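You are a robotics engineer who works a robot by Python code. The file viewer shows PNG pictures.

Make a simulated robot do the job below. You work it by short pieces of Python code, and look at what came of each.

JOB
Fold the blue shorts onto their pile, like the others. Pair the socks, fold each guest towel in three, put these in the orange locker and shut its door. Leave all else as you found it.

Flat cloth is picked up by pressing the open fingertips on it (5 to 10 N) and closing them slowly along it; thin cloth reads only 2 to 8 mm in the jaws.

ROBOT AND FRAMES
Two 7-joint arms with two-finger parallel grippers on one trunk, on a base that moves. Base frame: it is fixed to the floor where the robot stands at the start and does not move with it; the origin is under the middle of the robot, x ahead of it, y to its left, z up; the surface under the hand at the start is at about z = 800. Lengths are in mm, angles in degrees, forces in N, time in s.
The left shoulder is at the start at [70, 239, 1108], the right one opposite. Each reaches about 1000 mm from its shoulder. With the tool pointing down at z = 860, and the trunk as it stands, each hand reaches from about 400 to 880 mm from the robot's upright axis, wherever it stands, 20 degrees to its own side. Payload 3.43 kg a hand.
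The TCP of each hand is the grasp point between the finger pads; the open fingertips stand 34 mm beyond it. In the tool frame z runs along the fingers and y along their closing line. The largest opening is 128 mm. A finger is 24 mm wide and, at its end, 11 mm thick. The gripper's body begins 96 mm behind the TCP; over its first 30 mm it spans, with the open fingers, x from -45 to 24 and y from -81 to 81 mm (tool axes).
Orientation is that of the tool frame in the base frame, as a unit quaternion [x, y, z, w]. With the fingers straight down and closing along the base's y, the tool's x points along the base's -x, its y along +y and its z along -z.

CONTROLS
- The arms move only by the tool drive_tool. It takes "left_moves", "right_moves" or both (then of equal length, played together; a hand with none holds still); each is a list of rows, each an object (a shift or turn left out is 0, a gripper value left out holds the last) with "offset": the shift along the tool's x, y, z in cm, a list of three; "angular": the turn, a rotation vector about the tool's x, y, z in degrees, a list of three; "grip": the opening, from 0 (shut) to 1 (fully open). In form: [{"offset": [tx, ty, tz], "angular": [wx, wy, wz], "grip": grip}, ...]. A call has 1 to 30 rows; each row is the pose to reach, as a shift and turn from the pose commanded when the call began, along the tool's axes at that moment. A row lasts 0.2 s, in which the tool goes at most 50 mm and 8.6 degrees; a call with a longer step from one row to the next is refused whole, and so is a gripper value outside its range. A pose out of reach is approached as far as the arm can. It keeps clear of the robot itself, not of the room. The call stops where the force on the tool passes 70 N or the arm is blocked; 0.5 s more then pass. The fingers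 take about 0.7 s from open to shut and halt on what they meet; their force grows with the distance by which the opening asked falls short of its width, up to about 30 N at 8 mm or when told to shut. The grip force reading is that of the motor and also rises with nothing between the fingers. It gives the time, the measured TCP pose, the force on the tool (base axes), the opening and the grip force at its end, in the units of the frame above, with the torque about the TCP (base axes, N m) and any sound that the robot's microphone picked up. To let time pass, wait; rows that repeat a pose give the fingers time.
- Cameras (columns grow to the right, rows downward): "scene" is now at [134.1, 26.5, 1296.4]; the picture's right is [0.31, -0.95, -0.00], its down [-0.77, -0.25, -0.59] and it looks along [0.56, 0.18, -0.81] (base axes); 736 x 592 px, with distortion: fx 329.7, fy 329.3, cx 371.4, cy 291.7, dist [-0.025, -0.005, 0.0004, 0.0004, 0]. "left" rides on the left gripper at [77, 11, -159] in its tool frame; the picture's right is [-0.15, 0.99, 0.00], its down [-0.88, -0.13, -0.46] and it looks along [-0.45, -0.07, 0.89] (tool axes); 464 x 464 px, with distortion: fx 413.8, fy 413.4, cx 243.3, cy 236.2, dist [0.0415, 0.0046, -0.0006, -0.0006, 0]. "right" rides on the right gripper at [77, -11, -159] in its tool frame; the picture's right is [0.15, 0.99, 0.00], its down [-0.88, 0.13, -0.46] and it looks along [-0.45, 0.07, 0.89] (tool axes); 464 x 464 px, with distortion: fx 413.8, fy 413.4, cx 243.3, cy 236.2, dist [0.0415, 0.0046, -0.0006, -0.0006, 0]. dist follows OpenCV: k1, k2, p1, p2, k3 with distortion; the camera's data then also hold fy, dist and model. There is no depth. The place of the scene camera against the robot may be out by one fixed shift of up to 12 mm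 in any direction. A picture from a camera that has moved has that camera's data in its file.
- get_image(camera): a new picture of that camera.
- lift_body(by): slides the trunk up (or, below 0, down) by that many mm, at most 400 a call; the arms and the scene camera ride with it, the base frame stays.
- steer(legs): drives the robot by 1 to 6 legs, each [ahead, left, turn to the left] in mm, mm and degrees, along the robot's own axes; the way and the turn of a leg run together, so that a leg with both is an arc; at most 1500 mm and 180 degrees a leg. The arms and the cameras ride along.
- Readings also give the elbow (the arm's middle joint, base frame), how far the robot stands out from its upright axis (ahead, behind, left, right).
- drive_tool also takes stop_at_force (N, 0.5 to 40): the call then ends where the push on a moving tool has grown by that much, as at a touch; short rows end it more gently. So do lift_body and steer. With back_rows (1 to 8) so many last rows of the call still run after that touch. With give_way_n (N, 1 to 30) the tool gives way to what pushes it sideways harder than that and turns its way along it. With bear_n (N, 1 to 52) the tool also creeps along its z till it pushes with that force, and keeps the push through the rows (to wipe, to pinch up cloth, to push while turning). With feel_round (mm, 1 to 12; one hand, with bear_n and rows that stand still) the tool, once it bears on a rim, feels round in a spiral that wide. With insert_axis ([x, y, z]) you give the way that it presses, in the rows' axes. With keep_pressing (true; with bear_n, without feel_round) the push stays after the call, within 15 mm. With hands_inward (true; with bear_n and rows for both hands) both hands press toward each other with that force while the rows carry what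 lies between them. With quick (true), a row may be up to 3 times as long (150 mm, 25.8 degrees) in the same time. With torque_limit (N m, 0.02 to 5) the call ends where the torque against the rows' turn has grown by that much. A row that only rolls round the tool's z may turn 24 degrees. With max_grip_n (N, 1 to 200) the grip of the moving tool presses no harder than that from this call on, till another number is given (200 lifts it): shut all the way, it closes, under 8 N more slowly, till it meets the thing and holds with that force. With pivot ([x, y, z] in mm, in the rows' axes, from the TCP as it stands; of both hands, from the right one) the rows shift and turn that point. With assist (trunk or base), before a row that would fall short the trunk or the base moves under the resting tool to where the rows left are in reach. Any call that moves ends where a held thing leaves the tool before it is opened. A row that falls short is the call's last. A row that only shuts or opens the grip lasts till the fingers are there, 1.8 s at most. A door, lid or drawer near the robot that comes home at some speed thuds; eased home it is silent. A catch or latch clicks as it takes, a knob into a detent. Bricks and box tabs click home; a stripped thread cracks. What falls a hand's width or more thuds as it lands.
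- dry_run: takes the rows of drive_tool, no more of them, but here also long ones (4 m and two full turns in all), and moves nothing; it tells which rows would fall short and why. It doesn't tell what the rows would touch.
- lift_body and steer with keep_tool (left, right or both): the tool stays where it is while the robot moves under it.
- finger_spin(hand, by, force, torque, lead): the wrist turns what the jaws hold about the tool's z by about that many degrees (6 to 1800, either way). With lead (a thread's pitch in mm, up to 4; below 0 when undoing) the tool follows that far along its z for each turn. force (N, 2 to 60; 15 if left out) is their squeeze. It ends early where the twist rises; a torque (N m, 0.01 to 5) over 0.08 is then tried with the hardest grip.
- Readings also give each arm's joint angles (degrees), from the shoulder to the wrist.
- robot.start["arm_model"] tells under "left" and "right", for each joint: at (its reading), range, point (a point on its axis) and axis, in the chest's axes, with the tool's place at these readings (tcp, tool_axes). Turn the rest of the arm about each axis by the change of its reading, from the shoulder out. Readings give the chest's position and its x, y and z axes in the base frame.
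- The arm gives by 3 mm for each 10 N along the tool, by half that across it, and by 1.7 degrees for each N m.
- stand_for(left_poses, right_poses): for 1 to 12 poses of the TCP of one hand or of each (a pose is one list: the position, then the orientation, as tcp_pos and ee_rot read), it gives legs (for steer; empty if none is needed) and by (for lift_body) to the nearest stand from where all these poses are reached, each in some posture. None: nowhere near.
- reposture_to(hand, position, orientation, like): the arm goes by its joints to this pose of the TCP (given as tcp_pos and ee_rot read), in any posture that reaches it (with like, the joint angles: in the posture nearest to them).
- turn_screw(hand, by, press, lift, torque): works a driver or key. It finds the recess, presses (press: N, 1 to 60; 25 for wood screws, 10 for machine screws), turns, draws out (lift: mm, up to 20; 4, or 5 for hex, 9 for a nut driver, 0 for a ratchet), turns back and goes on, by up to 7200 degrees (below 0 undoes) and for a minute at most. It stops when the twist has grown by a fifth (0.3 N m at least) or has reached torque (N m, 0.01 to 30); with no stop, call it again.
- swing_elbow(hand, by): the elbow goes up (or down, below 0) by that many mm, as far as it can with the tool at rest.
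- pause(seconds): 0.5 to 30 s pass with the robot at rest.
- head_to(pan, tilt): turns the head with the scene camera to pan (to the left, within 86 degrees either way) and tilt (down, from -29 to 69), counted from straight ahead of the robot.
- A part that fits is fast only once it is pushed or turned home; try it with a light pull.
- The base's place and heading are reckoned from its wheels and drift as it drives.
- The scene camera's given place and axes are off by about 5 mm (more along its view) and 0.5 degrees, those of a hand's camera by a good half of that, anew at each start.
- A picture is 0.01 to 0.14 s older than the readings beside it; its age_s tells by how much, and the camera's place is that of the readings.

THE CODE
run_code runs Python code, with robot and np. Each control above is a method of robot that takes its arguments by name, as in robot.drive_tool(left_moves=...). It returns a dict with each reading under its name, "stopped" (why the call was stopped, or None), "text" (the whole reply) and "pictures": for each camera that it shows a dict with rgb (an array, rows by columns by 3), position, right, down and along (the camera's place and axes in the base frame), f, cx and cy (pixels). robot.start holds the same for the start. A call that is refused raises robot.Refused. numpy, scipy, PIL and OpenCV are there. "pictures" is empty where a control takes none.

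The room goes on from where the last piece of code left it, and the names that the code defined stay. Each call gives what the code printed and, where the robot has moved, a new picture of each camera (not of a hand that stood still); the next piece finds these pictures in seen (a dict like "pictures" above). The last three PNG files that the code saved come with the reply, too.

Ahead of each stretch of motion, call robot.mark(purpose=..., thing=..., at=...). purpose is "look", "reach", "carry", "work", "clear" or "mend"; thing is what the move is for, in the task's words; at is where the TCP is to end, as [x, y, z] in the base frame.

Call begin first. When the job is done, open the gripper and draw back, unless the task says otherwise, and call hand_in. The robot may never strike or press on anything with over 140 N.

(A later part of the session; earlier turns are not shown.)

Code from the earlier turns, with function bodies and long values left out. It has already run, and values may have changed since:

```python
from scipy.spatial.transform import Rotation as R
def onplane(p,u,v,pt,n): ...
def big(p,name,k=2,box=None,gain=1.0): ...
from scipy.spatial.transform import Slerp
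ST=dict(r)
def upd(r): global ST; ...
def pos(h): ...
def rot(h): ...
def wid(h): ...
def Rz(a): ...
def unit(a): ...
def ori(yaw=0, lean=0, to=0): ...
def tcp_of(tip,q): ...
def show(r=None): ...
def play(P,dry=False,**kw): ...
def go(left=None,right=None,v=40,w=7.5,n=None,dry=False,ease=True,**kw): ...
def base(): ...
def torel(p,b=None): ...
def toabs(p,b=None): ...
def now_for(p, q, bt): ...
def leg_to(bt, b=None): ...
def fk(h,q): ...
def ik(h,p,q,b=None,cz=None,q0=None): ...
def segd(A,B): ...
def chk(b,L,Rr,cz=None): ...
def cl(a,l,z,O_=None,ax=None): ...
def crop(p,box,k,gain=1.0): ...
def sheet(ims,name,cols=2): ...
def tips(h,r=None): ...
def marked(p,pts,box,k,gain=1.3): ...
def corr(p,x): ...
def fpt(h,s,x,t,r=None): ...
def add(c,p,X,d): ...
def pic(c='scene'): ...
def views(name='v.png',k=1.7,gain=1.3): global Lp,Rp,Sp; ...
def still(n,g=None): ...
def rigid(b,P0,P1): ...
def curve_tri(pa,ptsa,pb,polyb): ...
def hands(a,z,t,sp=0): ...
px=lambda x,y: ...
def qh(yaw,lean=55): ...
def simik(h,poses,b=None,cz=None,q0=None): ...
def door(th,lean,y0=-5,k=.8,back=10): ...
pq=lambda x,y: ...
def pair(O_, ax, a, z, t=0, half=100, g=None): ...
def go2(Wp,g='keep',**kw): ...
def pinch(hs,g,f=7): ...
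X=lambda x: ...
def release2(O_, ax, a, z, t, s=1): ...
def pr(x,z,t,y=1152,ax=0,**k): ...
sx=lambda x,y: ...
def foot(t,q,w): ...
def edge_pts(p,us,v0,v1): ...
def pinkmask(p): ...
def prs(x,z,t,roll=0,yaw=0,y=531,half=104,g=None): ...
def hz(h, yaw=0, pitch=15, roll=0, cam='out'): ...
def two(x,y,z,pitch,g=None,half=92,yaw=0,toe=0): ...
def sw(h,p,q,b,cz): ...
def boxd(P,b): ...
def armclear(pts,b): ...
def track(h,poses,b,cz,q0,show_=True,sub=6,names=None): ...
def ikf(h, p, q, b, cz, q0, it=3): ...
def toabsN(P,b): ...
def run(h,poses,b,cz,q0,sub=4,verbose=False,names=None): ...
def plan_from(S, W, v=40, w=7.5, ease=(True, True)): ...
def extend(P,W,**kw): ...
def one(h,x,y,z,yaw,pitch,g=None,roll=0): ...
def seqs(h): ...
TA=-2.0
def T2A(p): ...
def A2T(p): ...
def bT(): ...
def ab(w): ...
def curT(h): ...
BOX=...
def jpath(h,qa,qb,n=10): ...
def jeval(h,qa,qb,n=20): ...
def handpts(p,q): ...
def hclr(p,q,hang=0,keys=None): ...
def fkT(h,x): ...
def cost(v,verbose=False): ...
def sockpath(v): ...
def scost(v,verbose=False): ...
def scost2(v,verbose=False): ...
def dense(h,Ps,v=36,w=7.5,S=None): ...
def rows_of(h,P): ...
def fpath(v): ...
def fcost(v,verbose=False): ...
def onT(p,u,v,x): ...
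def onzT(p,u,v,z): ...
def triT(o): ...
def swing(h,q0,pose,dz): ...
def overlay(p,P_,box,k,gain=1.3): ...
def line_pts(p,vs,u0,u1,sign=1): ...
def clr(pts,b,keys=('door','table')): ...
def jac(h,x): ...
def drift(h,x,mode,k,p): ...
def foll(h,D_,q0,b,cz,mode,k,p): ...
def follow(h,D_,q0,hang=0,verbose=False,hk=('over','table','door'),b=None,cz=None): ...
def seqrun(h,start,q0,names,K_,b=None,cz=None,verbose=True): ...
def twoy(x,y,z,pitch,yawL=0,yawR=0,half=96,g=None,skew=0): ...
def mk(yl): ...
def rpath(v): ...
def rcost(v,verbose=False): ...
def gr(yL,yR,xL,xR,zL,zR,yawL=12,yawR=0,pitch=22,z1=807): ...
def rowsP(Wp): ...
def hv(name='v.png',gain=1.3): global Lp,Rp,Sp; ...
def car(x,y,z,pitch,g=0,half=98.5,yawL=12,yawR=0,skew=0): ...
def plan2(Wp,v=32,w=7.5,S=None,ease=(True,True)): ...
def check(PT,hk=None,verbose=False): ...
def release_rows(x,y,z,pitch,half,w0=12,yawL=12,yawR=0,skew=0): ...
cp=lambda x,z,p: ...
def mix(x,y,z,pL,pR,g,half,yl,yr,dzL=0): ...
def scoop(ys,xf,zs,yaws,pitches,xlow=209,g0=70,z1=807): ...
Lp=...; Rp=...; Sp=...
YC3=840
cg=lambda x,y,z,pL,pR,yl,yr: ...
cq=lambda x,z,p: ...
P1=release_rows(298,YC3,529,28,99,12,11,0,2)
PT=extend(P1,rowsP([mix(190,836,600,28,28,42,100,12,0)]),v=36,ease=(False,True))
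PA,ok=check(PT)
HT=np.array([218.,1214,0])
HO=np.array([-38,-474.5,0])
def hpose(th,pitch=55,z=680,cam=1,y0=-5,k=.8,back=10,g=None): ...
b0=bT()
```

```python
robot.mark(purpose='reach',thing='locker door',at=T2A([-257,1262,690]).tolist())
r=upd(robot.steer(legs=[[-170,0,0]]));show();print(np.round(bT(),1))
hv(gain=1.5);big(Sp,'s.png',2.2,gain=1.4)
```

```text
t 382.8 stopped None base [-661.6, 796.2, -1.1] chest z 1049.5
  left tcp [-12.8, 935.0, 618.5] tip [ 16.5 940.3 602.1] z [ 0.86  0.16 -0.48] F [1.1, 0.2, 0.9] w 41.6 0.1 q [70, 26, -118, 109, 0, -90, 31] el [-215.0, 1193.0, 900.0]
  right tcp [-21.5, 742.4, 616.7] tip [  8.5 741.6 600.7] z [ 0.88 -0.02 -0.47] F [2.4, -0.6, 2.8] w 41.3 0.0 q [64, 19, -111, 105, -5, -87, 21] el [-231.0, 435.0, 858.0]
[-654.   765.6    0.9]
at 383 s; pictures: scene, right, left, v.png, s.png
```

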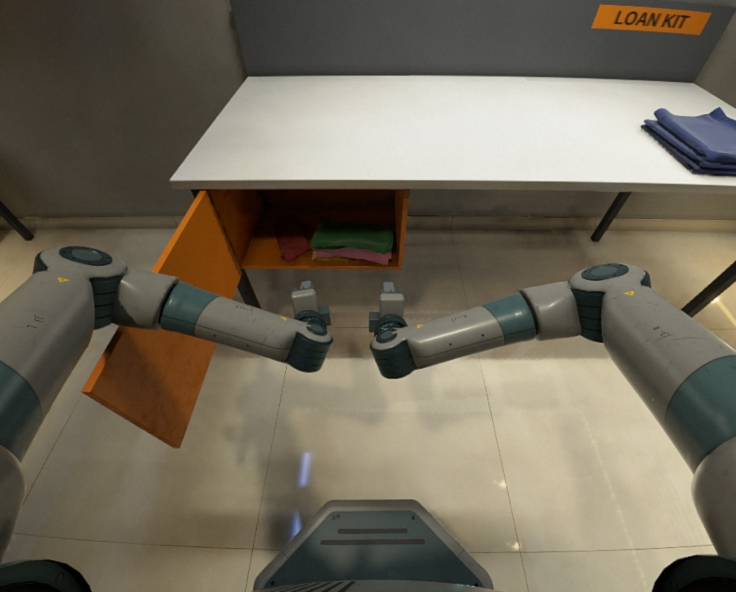

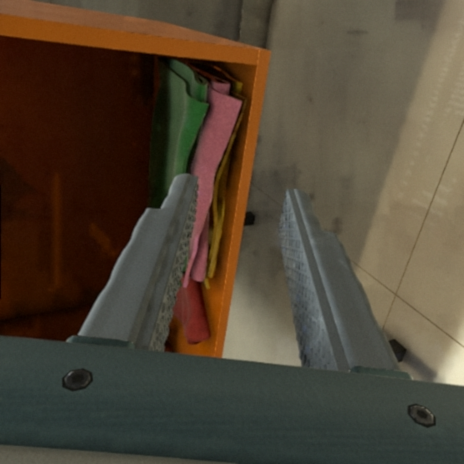

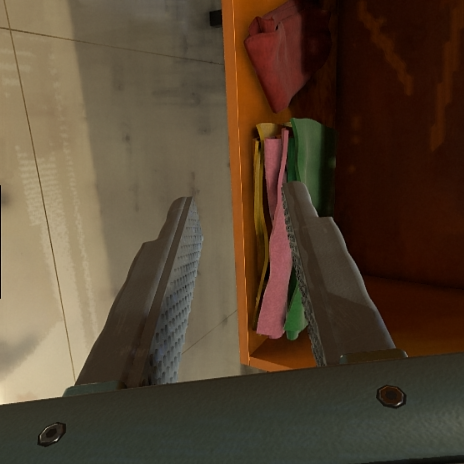

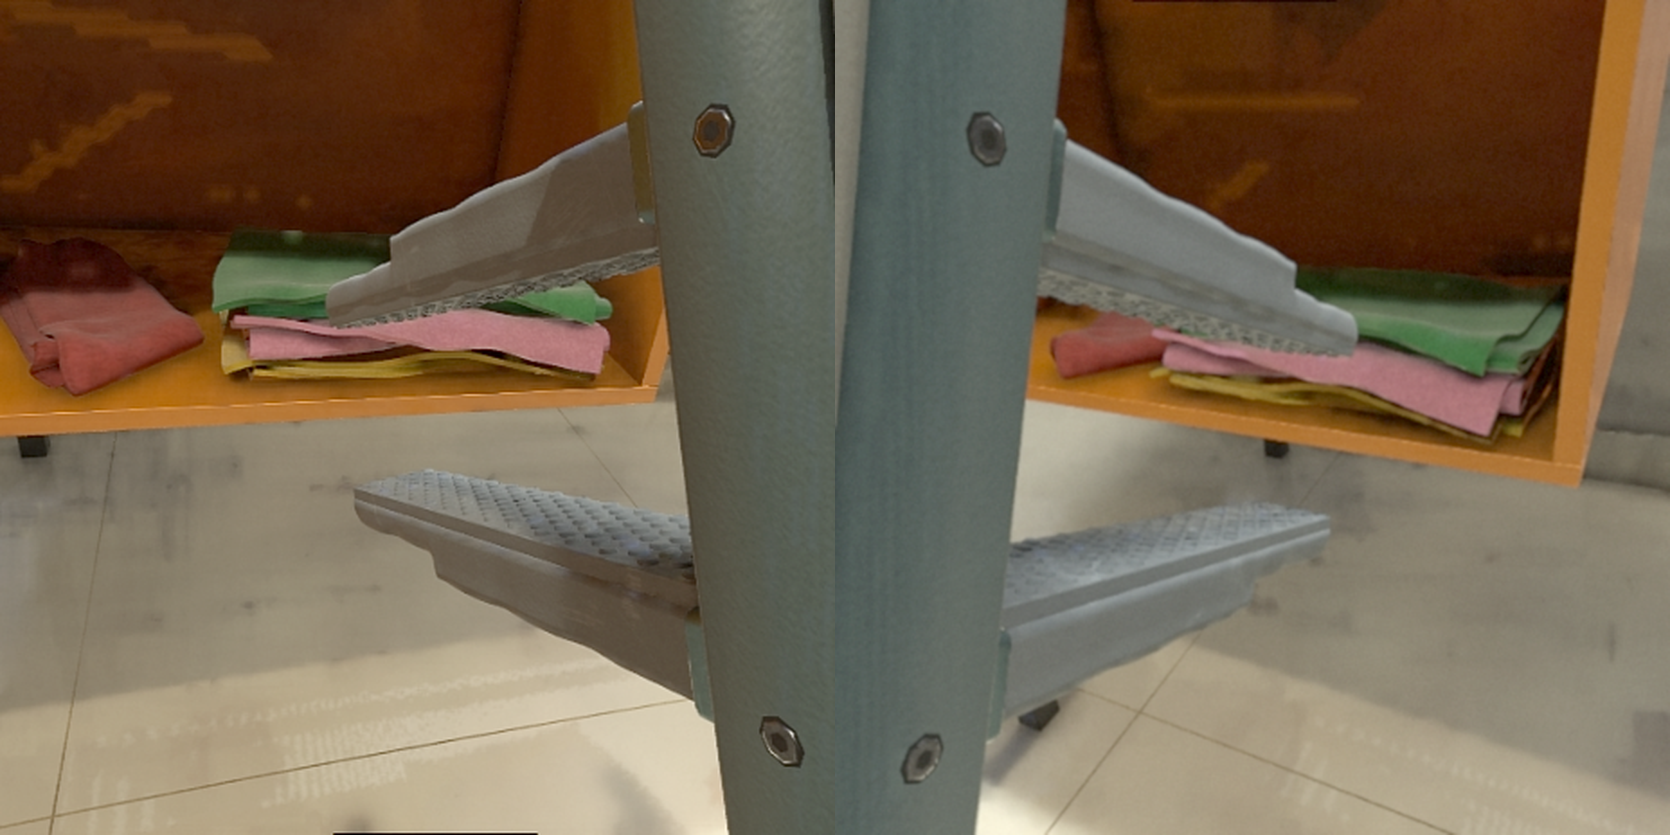

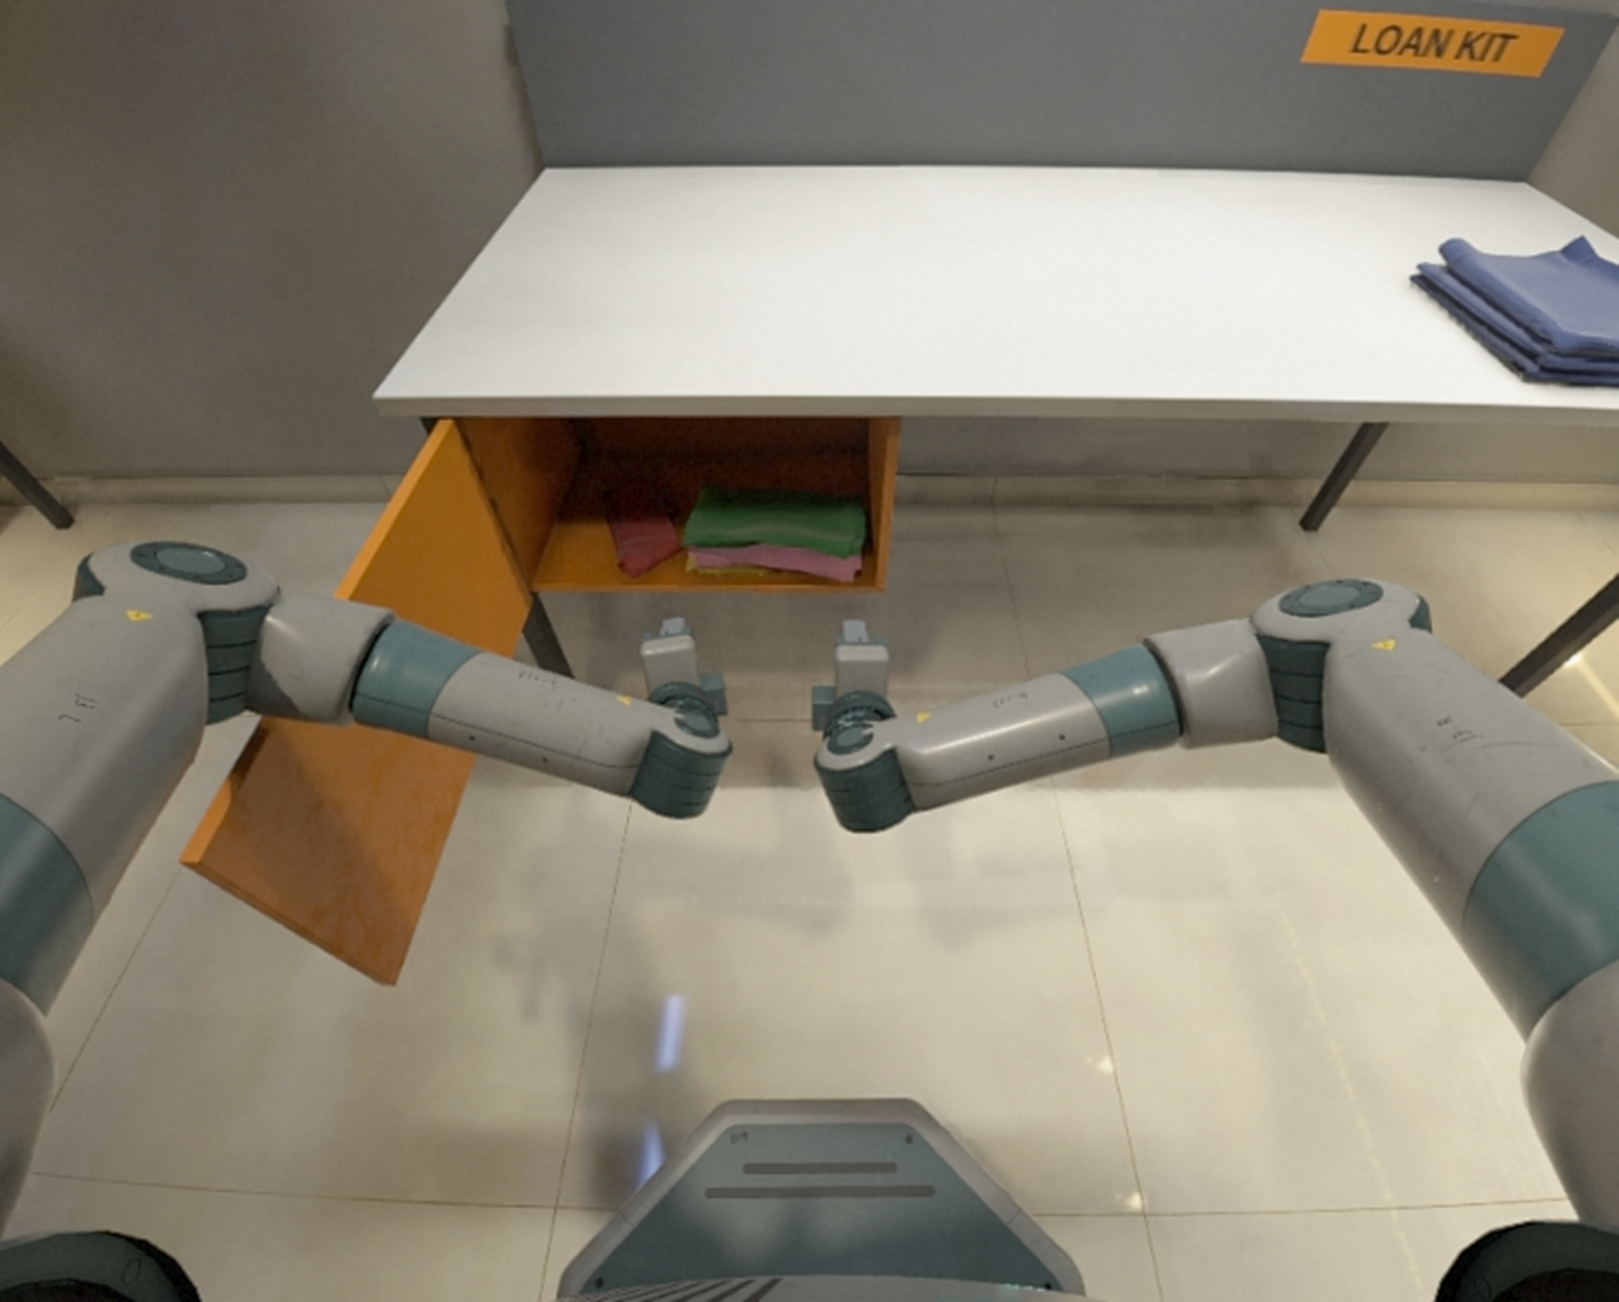

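```python
S18=Sp;k=2.2
print('door top',[onzT(Sp,u/k-.3,v/k-.3,765).round() for u,v in[(180,860),(196,866),(441,419),(453,421)]],'bottom',onzT(Sp,395/k,984/k,466).round())
print('table corner',onzT(Sp,373/k,396/k,800).round(),'floor',[onzT(Sp,u/k,v/k,477.5).round() for u,v in[(533,584),(877,587)]])
print('L wall corner',onzT(Lp,248,357,477.5).round(),'R',onzT(Rp,257,66,477.5).round())
hp=hpose(90,55,cam=-1);qm=Slerp([0,1],R.concatenate([curT('left')[1],hp[1]]))
pre=(hp[0]-hp[1].apply([0,0,80]),hp[1],50)
WL=[(tcp_of([10,985,740],qm(.18)),qm(.18),44),(tcp_of([-60,1110,835],qm(.45)),qm(.45),46),(tcp_of([-190,1265,830],qm(.82)),qm(.82),48),pre]
qr=hz('right',0,32)
WR=[one('right',x,y,z,yw,p,60) for x,y,z,yw,p in[(-5,690,625,0,29),(-30,600,670,0,31),(-55,530,705,0,33),(-65,500,720,0,34)]]
PT=plan_from({h:(*curT(h),None) for h in('left','right')},dict(left=WL,right=WR),v=40)
PA,ok=check(PT,hk=['door','table']);_=follow('left',PT['left'],ST['left_joint angles'],0,True,hk=['door'])
```

```text
door top [array([-314., 1213.,  765.]), array([-318., 1199.,  765.]), array([ 221., 1212.,  765.]), array([ 217., 1196.,  765.])] bottom [-316. 1196.  466.]
table corner [ 213. 1272.  800.] floor [array([ 234., 1193.,  478.]), array([230., 689., 477.])]
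L wall corner [228. 699. 478.] R [233. 693. 478.]
left err,arm,hand,joint [ 0.1 74.1 53.1 12.6] [ 105.  100. -119.  104.  120.  -69.  -83.]
right err,arm,hand,joint [  0.  323.1 245.    5.1] [  77.   58. -114.  139.    1.  -79.   13.]
rows 19 apart 150
every row is in reach
0 [ 18. 936. 616.] 0.0 [71, 28, -118, 111, 2, -89, 30] el [-220. 1185.  912.] 74 185
1 [ 17. 943. 647.] 0.0 [74, 31, -116, 116, 5, -88, 28] el [-222. 1206.  937.] 91 172
2 [ 15. 955. 683.] 0.0 [78, 35, -114, 120, 11, -86, 26] el [-229. 1233.  969.] 114 158
3 [ 13. 970. 716.] 0.0 [83, 40, -113, 124, 16, -82, 24] el [-242. 1260.  998.] 141 145
4 [  9. 987. 744.] 0.0 [87, 44, -111, 127, 22, -78, 21] el [-260. 1286. 1024.] 164 132
5 [1.000e+00 1.009e+03 7.710e+02] 0.0 [91, 50, -110, 129, 29, -73, 17] el [-288. 1317. 1049.] 176 125
6 [ -13. 1036.  798.] 0.1 [96, 56, -109, 131, 37, -68, 11] el [-326. 1349. 1071.] 172 129
7 [ -31. 1065.  821.] 0.1 [101, 63, -109, 131, 47, -63, 3] el [-370. 1377. 1085.] 171 126
8 [ -50. 1096.  833.] 0.1 [104, 70, -110, 131, 56, -59, -6] el [-415. 1399. 1088.] 171 104
9 [ -70. 1125.  835.] 0.1 [107, 76, -110, 129, 66, -56, -17] el [-457. 1415. 1083.] 167 82
10 [ -92. 1159.  834.] 0.1 [109, 82, -110, 126, 78, -55, -30] el [-500. 1426. 1073.] 167 60
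11 [-118. 1194.  833.] 0.1 [110, 87, -110, 123, 89, -57, -43] el [-539. 1432. 1061.] 172 53
12 [-144. 1227.  832.] 0.1 [111, 92, -109, 118, 99, -61, -53] el [-570. 1435. 1050.] 183 56
13 [-170. 1253.  831.] 0.0 [111, 95, -109, 114, 106, -67, -61] el [-591. 1435. 1042.] 196 68
14 [-194. 1267.  829.] 0.0 [112, 97, -108, 111, 111, -71, -66] el [-604. 1434. 1037.] 205 74
15 [-217. 1275.  811.] 0.0 [110, 98, -110, 109, 114, -73, -70] el [-617. 1433. 1032.] 198 66
16 [-239. 1281.  776.] 0.0 [108, 100, -114, 107, 116, -72, -76] el [-626. 1432. 1028.] 178 54
17 [-256. 1283.  741.] 0.0 [106, 100, -118, 105, 119, -70, -81] el [-628. 1432. 1027.] 160 55
18 [-264. 1283.  726.] 0.0 [105, 100, -119, 104, 120, -69, -83] el [-627. 1432. 1027.] 153 55
at 383 s; pictures: scene
```

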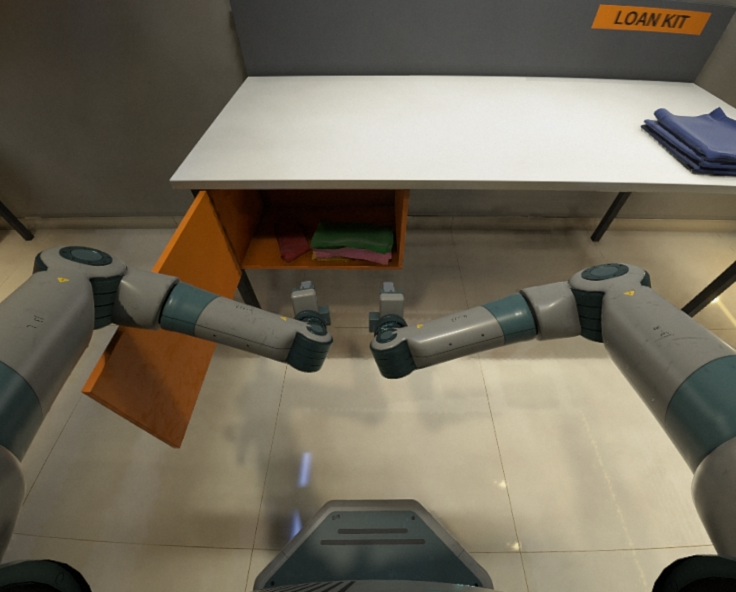

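```python
WR=[one('right',x,y,z,yw,p,60) for x,y,z,yw,p in[(5,690,622,0,29),(-8,600,660,0,30),(-20,535,690,0,31),(-25,510,700,0,32)]]
PT=plan_from({h:(*curT(h),None) for h in('left','right')},dict(left=WL,right=WR),v=40)
PA,ok=check(PT,hk=['door','table'])
if ok:
    robot.mark(purpose='reach',thing='locker door',at=ab(hp)[0].tolist())
    r=play(PA);show();Lp=pic('left');Sp=pic()
    B_=[T2A(HT+Rz(-90).apply(HO)+[0,0,z]) for z in(585,630,680,726)]
    sheet([overlay(Lp,B_,(0,0,464,464),1.9,1.4),overlay(Sp,B_,(0,230,260,490),3.4,1.3)],'a.png')
```

```text
left err,arm,hand,joint [ 0.1 74.1 53.1 12.6] [ 105.  100. -119.  104.  120.  -69.  -83.]
right err,arm,hand,joint [  0.  322.3 235.6  12.8] [  76.   54. -114.  131.   -2.  -76.   15.]
rows 19 apart 150
every row is in reach
t 387.8 stopped None base [-661.6, 796.2, -1.1] chest z 1051.0
  left tcp [-256.8, 1318.1, 753.7] tip [-253.  1299.   725.8] z [ 0.11 -0.56 -0.82] F [0.2, 0.3, 1.6] w 50.8 0.1 q [105, 100, -119, 105, 119, -69, -81] el [-615.0, 1463.0, 1025.0]
  right tcp [-70.6, 519.0, 717.9] tip [-41.8 518.  699.9] z [ 0.85 -0.03 -0.53] F [1.5, -0.1, 2.8] w 60.2 0.1 q [76, 54, -113, 131, -1, -75, 14] el [-341.0, 220.0, 972.0]
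  > left joints allow a turn about the tool's z of: [90.0, -250.0]
  > right joints allow a turn about the tool's z of: [270.0, -210.0]
at 388 s; pictures: scene, right, left, a.png
```

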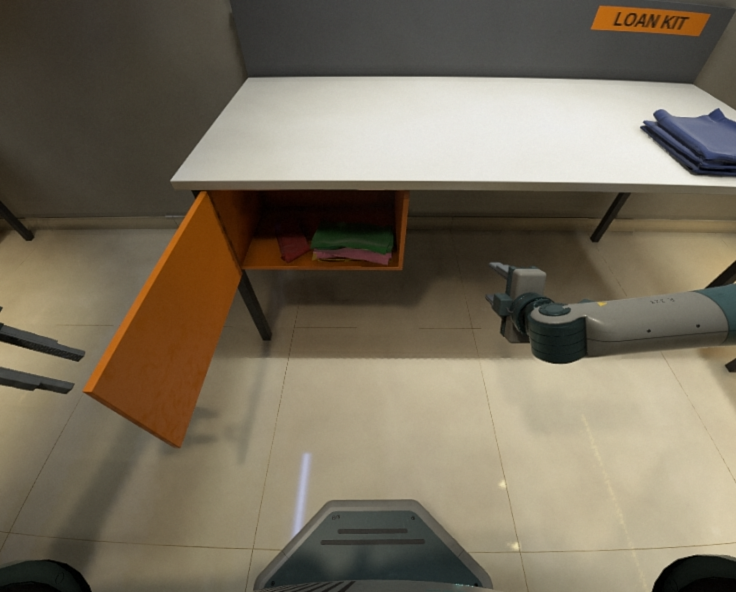

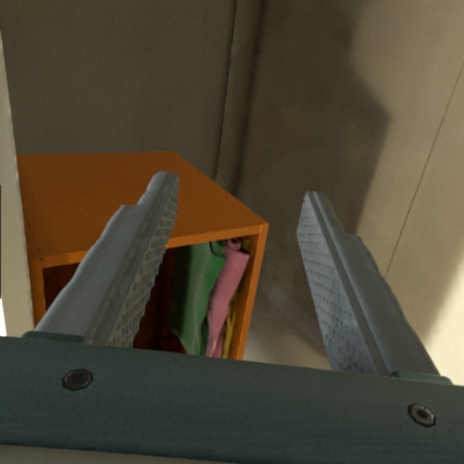

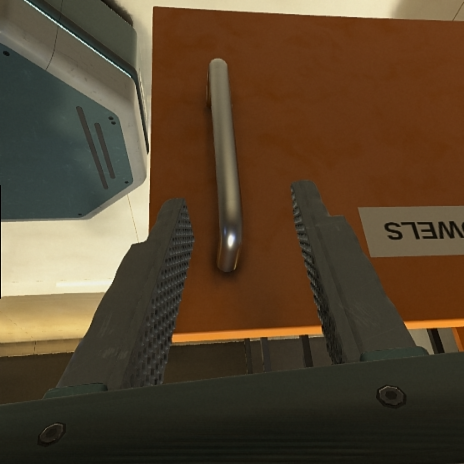

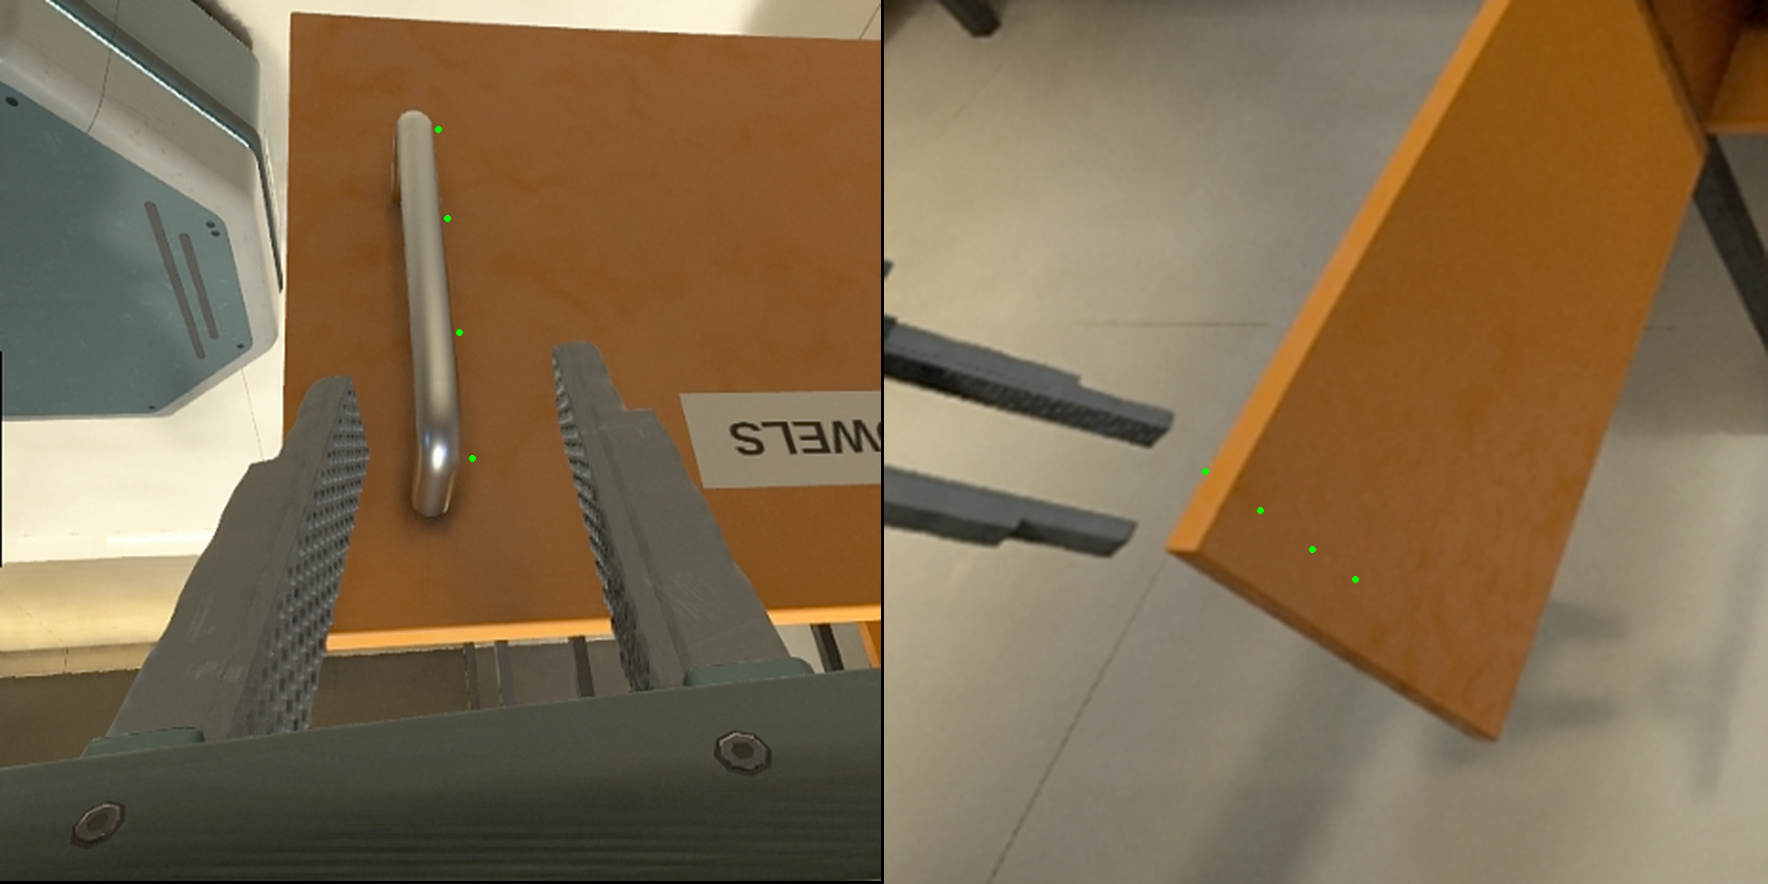

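```python
def onY(p,u,v,y): return A2T(onplane(p,u,v,T2A([0,y,0]),unit(90+TA)))
print(A2T(Lp['position']).round())
for y in(1208,1214,1220): print(y,'door corner',onY(Lp,153.5,6,y).round(),'edge',onY(Lp,149,225,y).round(),'top',onY(Lp,250,329.5,y).round(),'post',onY(Lp,226,268,y).round())
for y in(1246,1252,1258): print(y,'bar',[onY(Lp,u,v,y).round().tolist() for u,v in[(218,68),(224,140),(229,205),(230,240)]])
```

```text
[-291. 1454.  834.]
1208 door corner [-316. 1208.  451.] edge [-315. 1208.  689.] top [-254. 1208.  764.] post [-266. 1208.  722.]
1214 door corner [-315. 1214.  461.] edge [-315. 1214.  692.] top [-254. 1214.  765.] post [-266. 1214.  725.]
1220 door corner [-314. 1220.  470.] edge [-314. 1220.  696.] top [-255. 1220.  767.] post [-267. 1220.  728.]
1246 bar [[-265.0, 1246.0, 578.0], [-265.0, 1246.0, 647.0], [-265.0, 1246.0, 698.0], [-266.0, 1246.0, 722.0]]
1252 bar [[-265.0, 1252.0, 586.0], [-265.0, 1252.0, 652.0], [-266.0, 1252.0, 702.0], [-267.0, 1252.0, 725.0]]
1258 bar [[-266.0, 1258.0, 593.0], [-266.0, 1258.0, 658.0], [-266.0, 1258.0, 706.0], [-267.0, 1258.0, 728.0]]
at 388 s; pictures: none, as the robot has not moved
```

```python
HT=np.array([217.,1215,0]);HO=np.array([-37.5,-482.5,0])
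hp=hpose(90,55,cam=-1,back=12)
PT=plan_from({'left':(*curT('left'),None)},{'left':[(hp[0]-hp[1].apply([0,0,45]),hp[1],46),(hp[0],hp[1],36)]},v=26)
PT['left']+=[(hp[0],hp[1],0)]
robot.mark(purpose='reach',thing='locker door',at=ab(hp)[0].tolist())
r=play({'left':[ab(w) for w in PT['left']]});show()
wts=np.r_[.3,.65,np.ones(22),.8,.55,.3];TH=90-np.cumsum(wts)/wts.sum()*(90-4.5)
DD=[hpose(t,55,cam=-1,back=12) for t in TH]
BOXd=BOX['door'];BOX['door']=((5000,5000,0),(5001,5001,1))
PA,ok=check({'left':DD},hk=['table']);BOX['door']=BOXd
Lp=pic('left');big(Lp,'a.png',1.8,gain=1.4)
```

```text
t 389.7 stopped None base [-661.6, 796.2, -1.1] chest z 1051.0
  left tcp [-256.7, 1275.6, 690.4] tip [-253.1 1256.5  662.5] z [ 0.11 -0.56 -0.82] F [2.6, 0.2, 1.6] w 13.6 29.7 q [99, 95, -126, 108, 119, -54, -83] el [-585.0, 1465.0, 1031.0]
  right tcp [-70.4, 518.5, 717.9] tip [-41.6 517.5 699.9] z [ 0.85 -0.03 -0.53] F [1.9, -0.1, 2.4] w 60.2 0.0 q [76, 54, -113, 131, -1, -75, 14] el [-341.0, 220.0, 973.0]
  > left joints allow a turn about the tool's z of: [90.0, -250.0]
left err,arm,hand,joint [1.000e-01 1.184e+02 8.890e+01 5.700e+00] [ 75.   9. -94.  73.  46. -63.  67.]
every row is in reach
at 390 s; pictures: scene, left, a.png
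```

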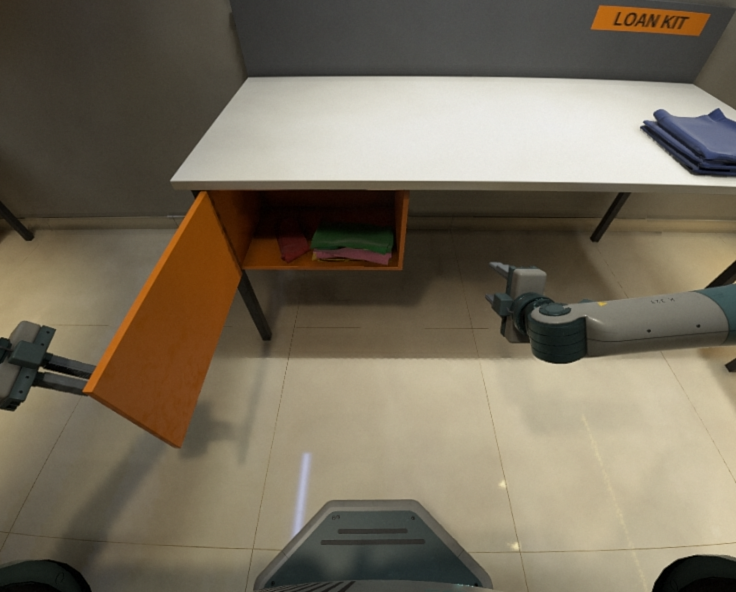

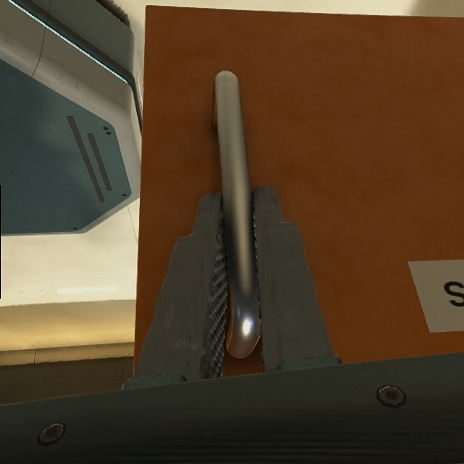

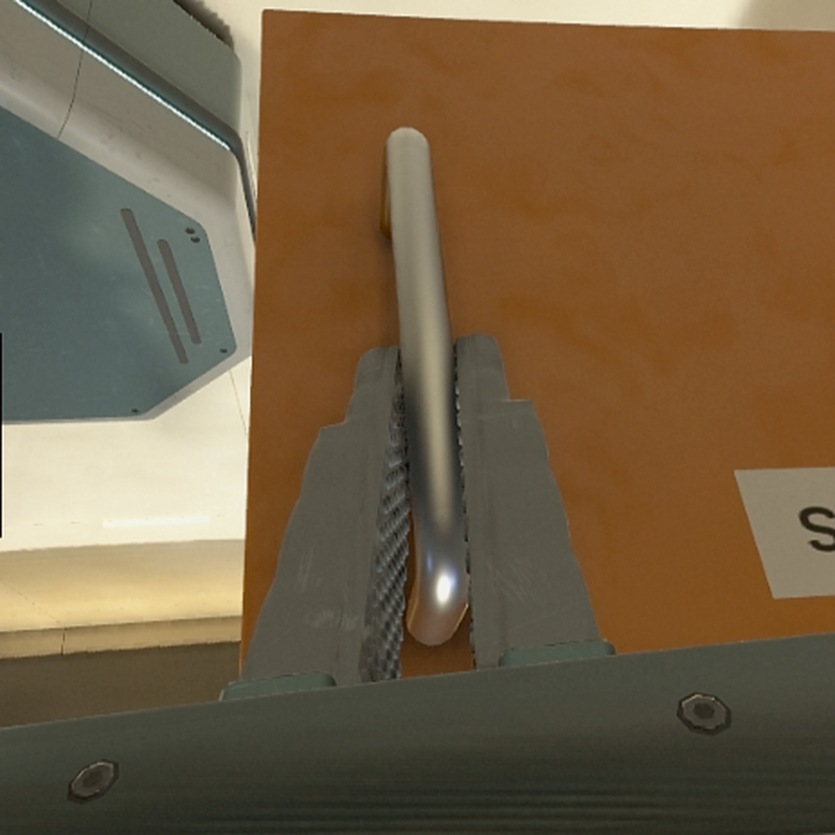

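```python
robot.mark(purpose='work',thing='locker door',at=ab(hpose(0,55,cam=-1,back=12))[0].tolist())
r=play(PA,give_way_n=8);show();print(r['text'][-500:])
pT,qT=curT('left');bar=pT+qT.apply([0,0,12]);print('bar',bar.round(1),'planned',(DD[-1][0]+DD[-1][1].apply([0,0,12])).round(1))
Lp=pic('left');Rp=pic('right');Sp=pic();sheet([crop(Rp,(0,0,464,464),1.8,1.4).rotate(-90),crop(Sp,(160,140,460,340),3,1.4)],'a.png')
```

```text
t 395.7 stopped None base [-661.6, 796.3, -1.1] chest z 1051.0
  left tcp [128.3, 736.0, 691.2] tip [146.7 732.1 662.9] z [ 0.54 -0.11 -0.83] F [0.4, 1.9, 6.5] w 14.0 29.8 q [75, 8, -90, 71, 47, -65, 62] el [-172.0, 1053.0, 938.0]
  right tcp [-70.9, 517.6, 717.4] tip [-42.1 516.6 699.3] z [ 0.85 -0.03 -0.53] F [1.5, 0.1, 2.8] w 60.2 0.1 q [76, 55, -113, 131, -1, -76, 14] el [-342.0, 220.0, 972.0]
  > left joints allow a turn about the tool's z of: [250.0, -160.0]
t_gripper_width: 60.2
right_gripper_force: 0.1
right_joint angles: [75.9, 54.6, -113.3, 131.3, -1.4, -75.5, 14.2]
right_elbow: [-342.0, 220.0, 972.0]
left joints allow a turn about the tool's z of: [250.0, -160.0]
trunk travel left (down, up): [-530.0, 410.0]
robot x, y, heading: [-661.6, 796.3, -1.1]
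stands out: [820.0, 300.0, 340.0, 650.0]
chest position: [-657.0, 796.3, 1051.0]
chest axes: [[0.9998, -0.021, -0.0037], [0.021, 0.9998, 0.0012], [0.0037, -0.0012, 1.0]]
head pan, tilt: [0.0, 50.0]
bar [144.1 731.8 681.2] planned [141.8 736.9 680. ]
at 396 s; pictures: scene, left, a.png
```

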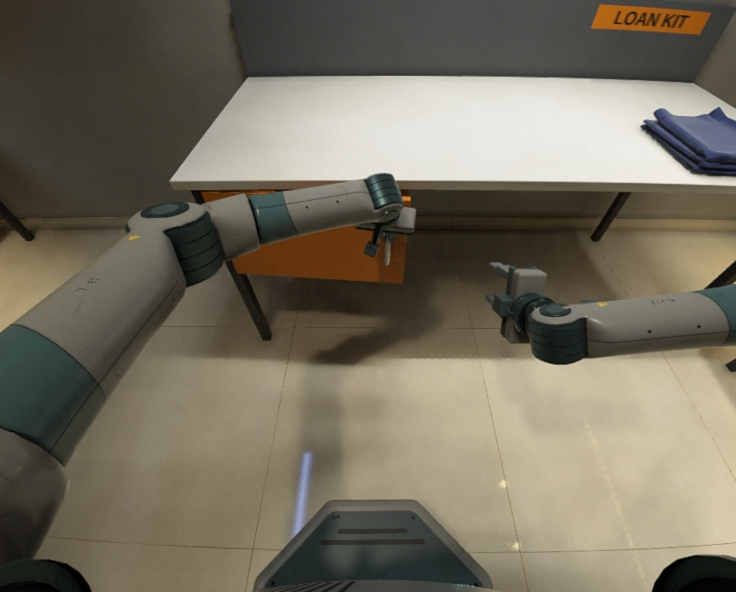

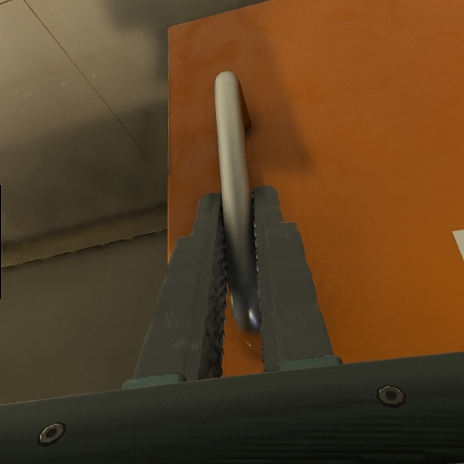

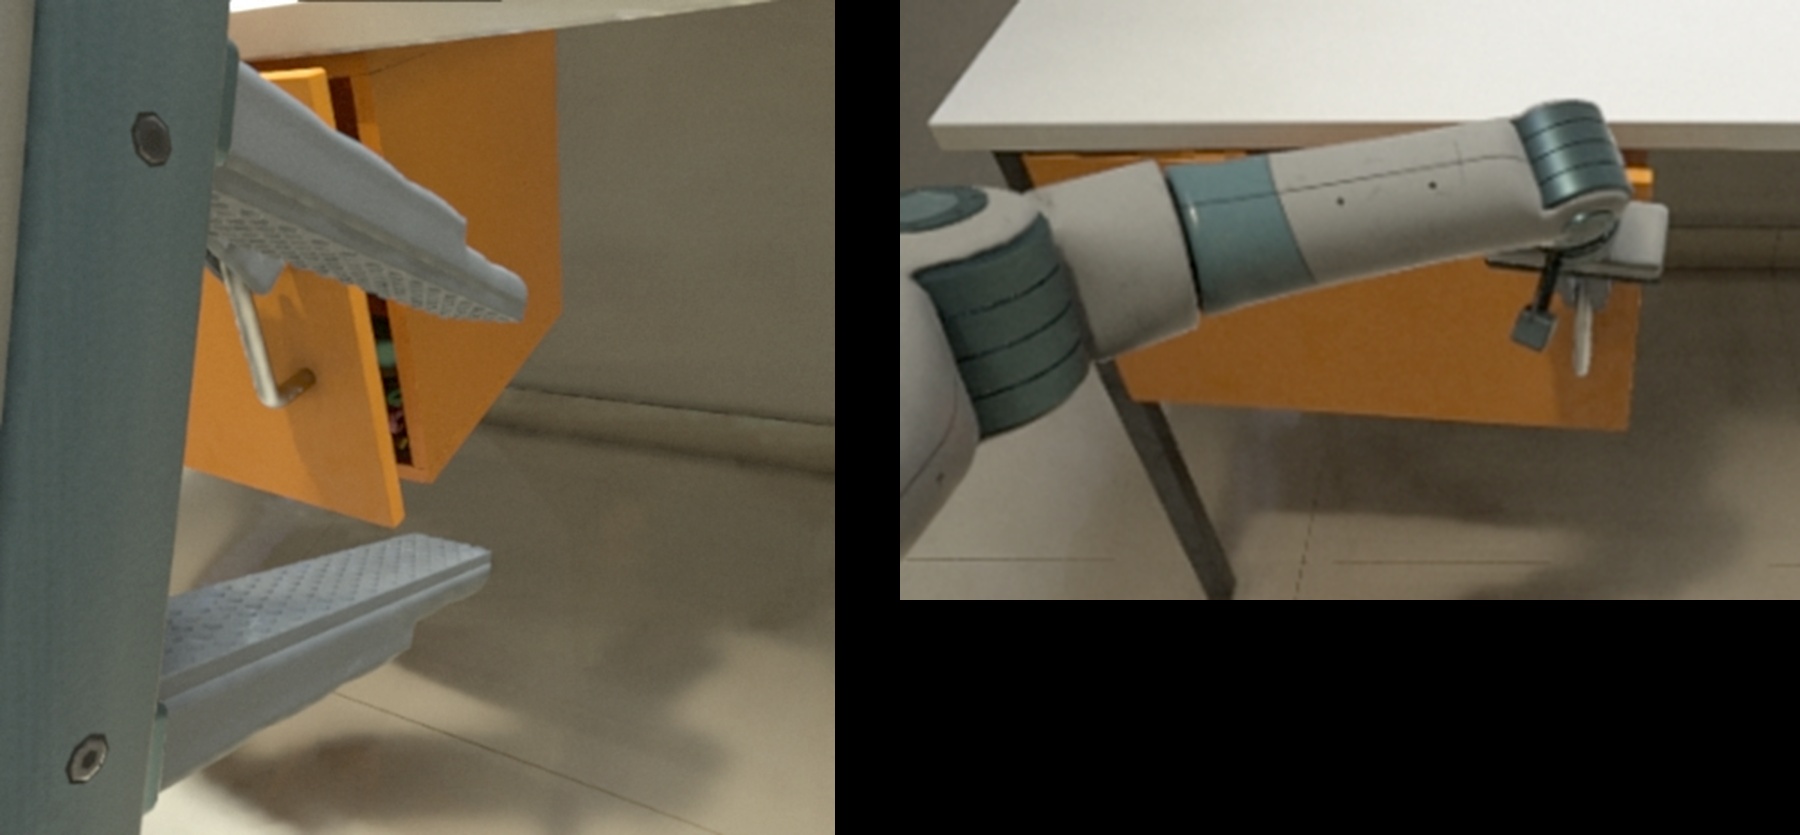

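```python
import inspect
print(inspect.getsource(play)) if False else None
pT,qT=curT('left')
print(pT,qT,wid('left'))
for th in (0,1,2,3,4.3):
    try:
        print(th,hpose(th,55,cam=-1,back=12))
    except Exception as e:
        print(e)
import dis
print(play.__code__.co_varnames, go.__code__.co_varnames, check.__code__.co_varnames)
```

```text
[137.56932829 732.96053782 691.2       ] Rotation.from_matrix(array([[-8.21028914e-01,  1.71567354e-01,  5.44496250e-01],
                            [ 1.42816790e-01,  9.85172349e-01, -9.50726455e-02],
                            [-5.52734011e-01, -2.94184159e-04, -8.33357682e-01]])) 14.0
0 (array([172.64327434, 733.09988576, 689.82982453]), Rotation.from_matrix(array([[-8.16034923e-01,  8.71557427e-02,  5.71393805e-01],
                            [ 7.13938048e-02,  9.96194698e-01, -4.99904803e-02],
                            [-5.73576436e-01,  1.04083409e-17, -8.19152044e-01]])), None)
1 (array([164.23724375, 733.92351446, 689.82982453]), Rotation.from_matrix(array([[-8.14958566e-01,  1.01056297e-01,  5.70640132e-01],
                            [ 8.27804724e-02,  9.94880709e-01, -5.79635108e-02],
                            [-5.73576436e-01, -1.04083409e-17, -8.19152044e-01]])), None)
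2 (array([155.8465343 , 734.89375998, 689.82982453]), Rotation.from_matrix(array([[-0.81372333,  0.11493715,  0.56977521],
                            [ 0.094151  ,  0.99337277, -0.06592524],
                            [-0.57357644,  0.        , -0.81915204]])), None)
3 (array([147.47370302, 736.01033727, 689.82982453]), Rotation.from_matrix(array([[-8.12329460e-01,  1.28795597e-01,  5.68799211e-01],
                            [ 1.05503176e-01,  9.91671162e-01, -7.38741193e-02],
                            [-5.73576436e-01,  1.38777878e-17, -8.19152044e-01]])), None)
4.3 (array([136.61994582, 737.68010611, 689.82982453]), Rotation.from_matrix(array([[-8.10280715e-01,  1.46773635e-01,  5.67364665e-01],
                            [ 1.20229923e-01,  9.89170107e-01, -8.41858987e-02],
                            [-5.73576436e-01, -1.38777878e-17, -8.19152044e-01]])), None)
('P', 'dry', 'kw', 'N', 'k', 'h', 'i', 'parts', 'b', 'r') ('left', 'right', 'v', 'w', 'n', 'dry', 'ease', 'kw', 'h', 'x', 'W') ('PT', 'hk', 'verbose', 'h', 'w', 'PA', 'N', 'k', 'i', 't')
at 396 s; pictures: none, as the robot has not moved
```

```python
from scipy.spatial.transform import Rotation as Rr
pT,qT=curT('left')
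ds=[5,10,15,20,24,28,31,34,37,40,43,46]
rows=[]
for d in ds:
    f=min(d/36,1)
    rows.append(ab((pT+np.array([d,-4.4*f-0.0,0]),Rr.from_euler('z',3.6*f,degrees=True)*qT,None)))
robot.mark(purpose='work',thing='locker door',at=[float(x) for x in rows[8][0]])
r=play({'left':rows},stop_at_force=12)
try: print(r['text'])
except Exception as e: print(r)
print(curT('left')[0])
```

```text
time_s: 398.8
left_tcp_pos: [165.8, 729.8, 691.2]
left_ee_rot: [0.069, 0.955, -0.021, 0.287]
left_contact_force: [-3.8, 2.5, 4.8]
left_torque: [-0.15, 0.2, -0.24]
left_gripper_width: 14.0
left_gripper_force: 30.1
left_joint angles: [74.7, 2.7, -88.0, 58.5, 48.0, -62.7, 57.9]
left_elbow: [-172.0, 1014.0, 939.0]
right_tcp_pos: [-70.8, 517.3, 717.4]
right_ee_rot: [-0.607, 0.631, -0.347, 0.337]
right_contact_force: [1.7, -0.1, 2.6]
right_torque: [0.12, 0.66, -0.01]
right_gripper_width: 60.2
right_gripper_force: 0.0
right_joint angles: [75.9, 54.5, -113.3, 131.3, -1.4, -75.5, 14.2]
right_elbow: [-341.0, 220.0, 972.0]
left joints allow a turn about the tool's z of: [240.0, -150.0]
trunk travel left (down, up): [-532.0, 408.0]
robot x, y, heading: [-661.5, 796.2, -1.1]
stands out: [860.0, 300.0, 310.0, 650.0]
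chest position: [-657.0, 796.1, 1051.0]
chest axes: [[0.9998, -0.0213, -0.0036], [0.0213, 0.9998, 0.0012], [0.0035, -0.0013, 1.0]]
head pan, tilt: [0.0, 50.0]
stopped in row 12 (left hand): the force on the tool changed by as much as was asked; the commanded pose now lies on the row's line, as far along as the tool got
[175.26286118 728.07304582 691.2       ]
at 399 s; pictures: scene, left
```

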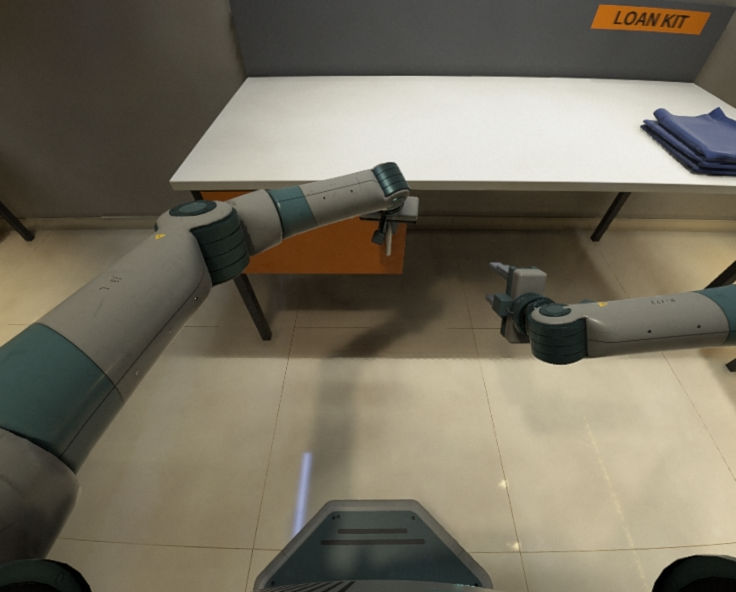

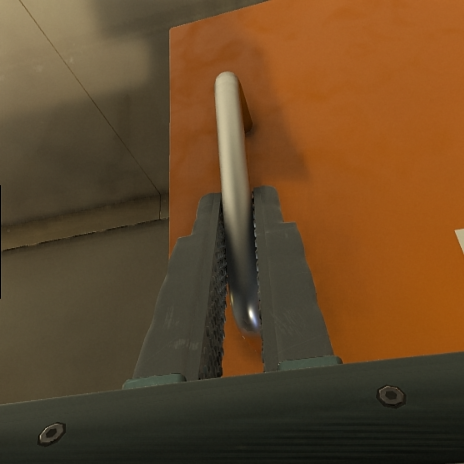

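```python
Rp=pic('right')
im=crop(Rp,(0,0,464,464),1.8,1.4).rotate(-90)
im.save('gap.png')
```

```text
at 399 s; pictures: gap.png
```

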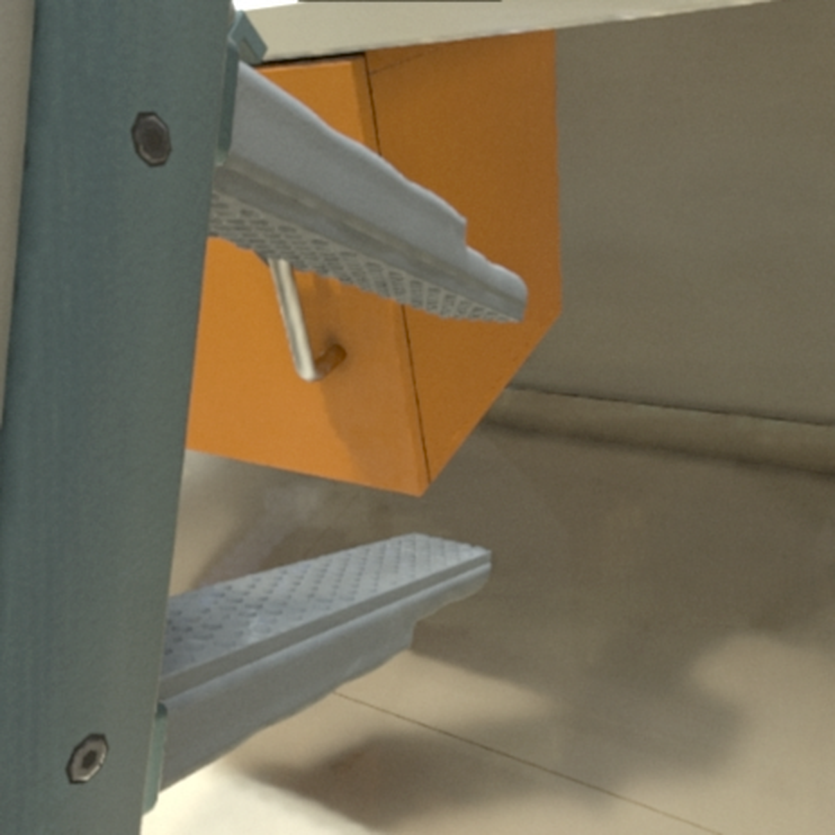

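```python
p=pos('left'); q=rot('left')
z=q.as_matrix()[:,2]
end=p-z*110+np.array([-40,0,0])
robot.mark(purpose='clear',thing='locker door',at=[float(x) for x in end])
rows=[(p,q,50),(p-z*3,q,50),(p-z*15,q,50),(p-z*38+np.array([-3,0,0]),q,50),(p-z*66+np.array([-12,0,0]),q,50),(p-z*92+np.array([-27,0,0]),q,50),(p-z*106+np.array([-37,0,0]),q,50),(end,q,50)]
r=play({'left':rows})
print(r['text'])
Rp=pic('right')
crop(Rp,(0,0,464,464),1.8,1.4).rotate(-90).save('gap.png')
```

```text
time_s: 402.0
left_tcp_pos: [66.1, 737.9, 780.8]
left_ee_rot: [0.07, 0.954, -0.016, 0.29]
left_contact_force: [0.5, 0.3, 1.2]
left_torque: [0.01, 0.25, -0.09]
left_gripper_width: 50.0
left_gripper_force: 0.1
left_joint angles: [79.7, 11.5, -86.4, 89.5, 47.4, -80.9, 72.7]
left_elbow: [-165.0, 1080.0, 977.0]
right_tcp_pos: [-70.8, 517.3, 717.3]
right_ee_rot: [-0.607, 0.631, -0.347, 0.337]
right_contact_force: [1.8, 0.0, 2.8]
right_torque: [0.12, 0.68, -0.04]
right_gripper_width: 60.2
right_gripper_force: 0.2
right_joint angles: [75.9, 54.6, -113.3, 131.4, -1.5, -75.6, 14.3]
right_elbow: [-342.0, 219.0, 973.0]
left joints allow a turn about the tool's z of: [270.0, -150.0]
trunk travel left (down, up): [-532.0, 408.0]
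robot x, y, heading: [-661.6, 796.2, -1.1]
stands out: [760.0, 300.0, 360.0, 650.0]
chest position: [-656.5, 796.0, 1051.2]
chest axes: [[0.9998, -0.0211, -0.0042], [0.0211, 0.9998, 0.0013], [0.0042, -0.0014, 1.0]]
head pan, tilt: [0.0, 50.0]
at 402 s; pictures: scene, left, gap.png
```

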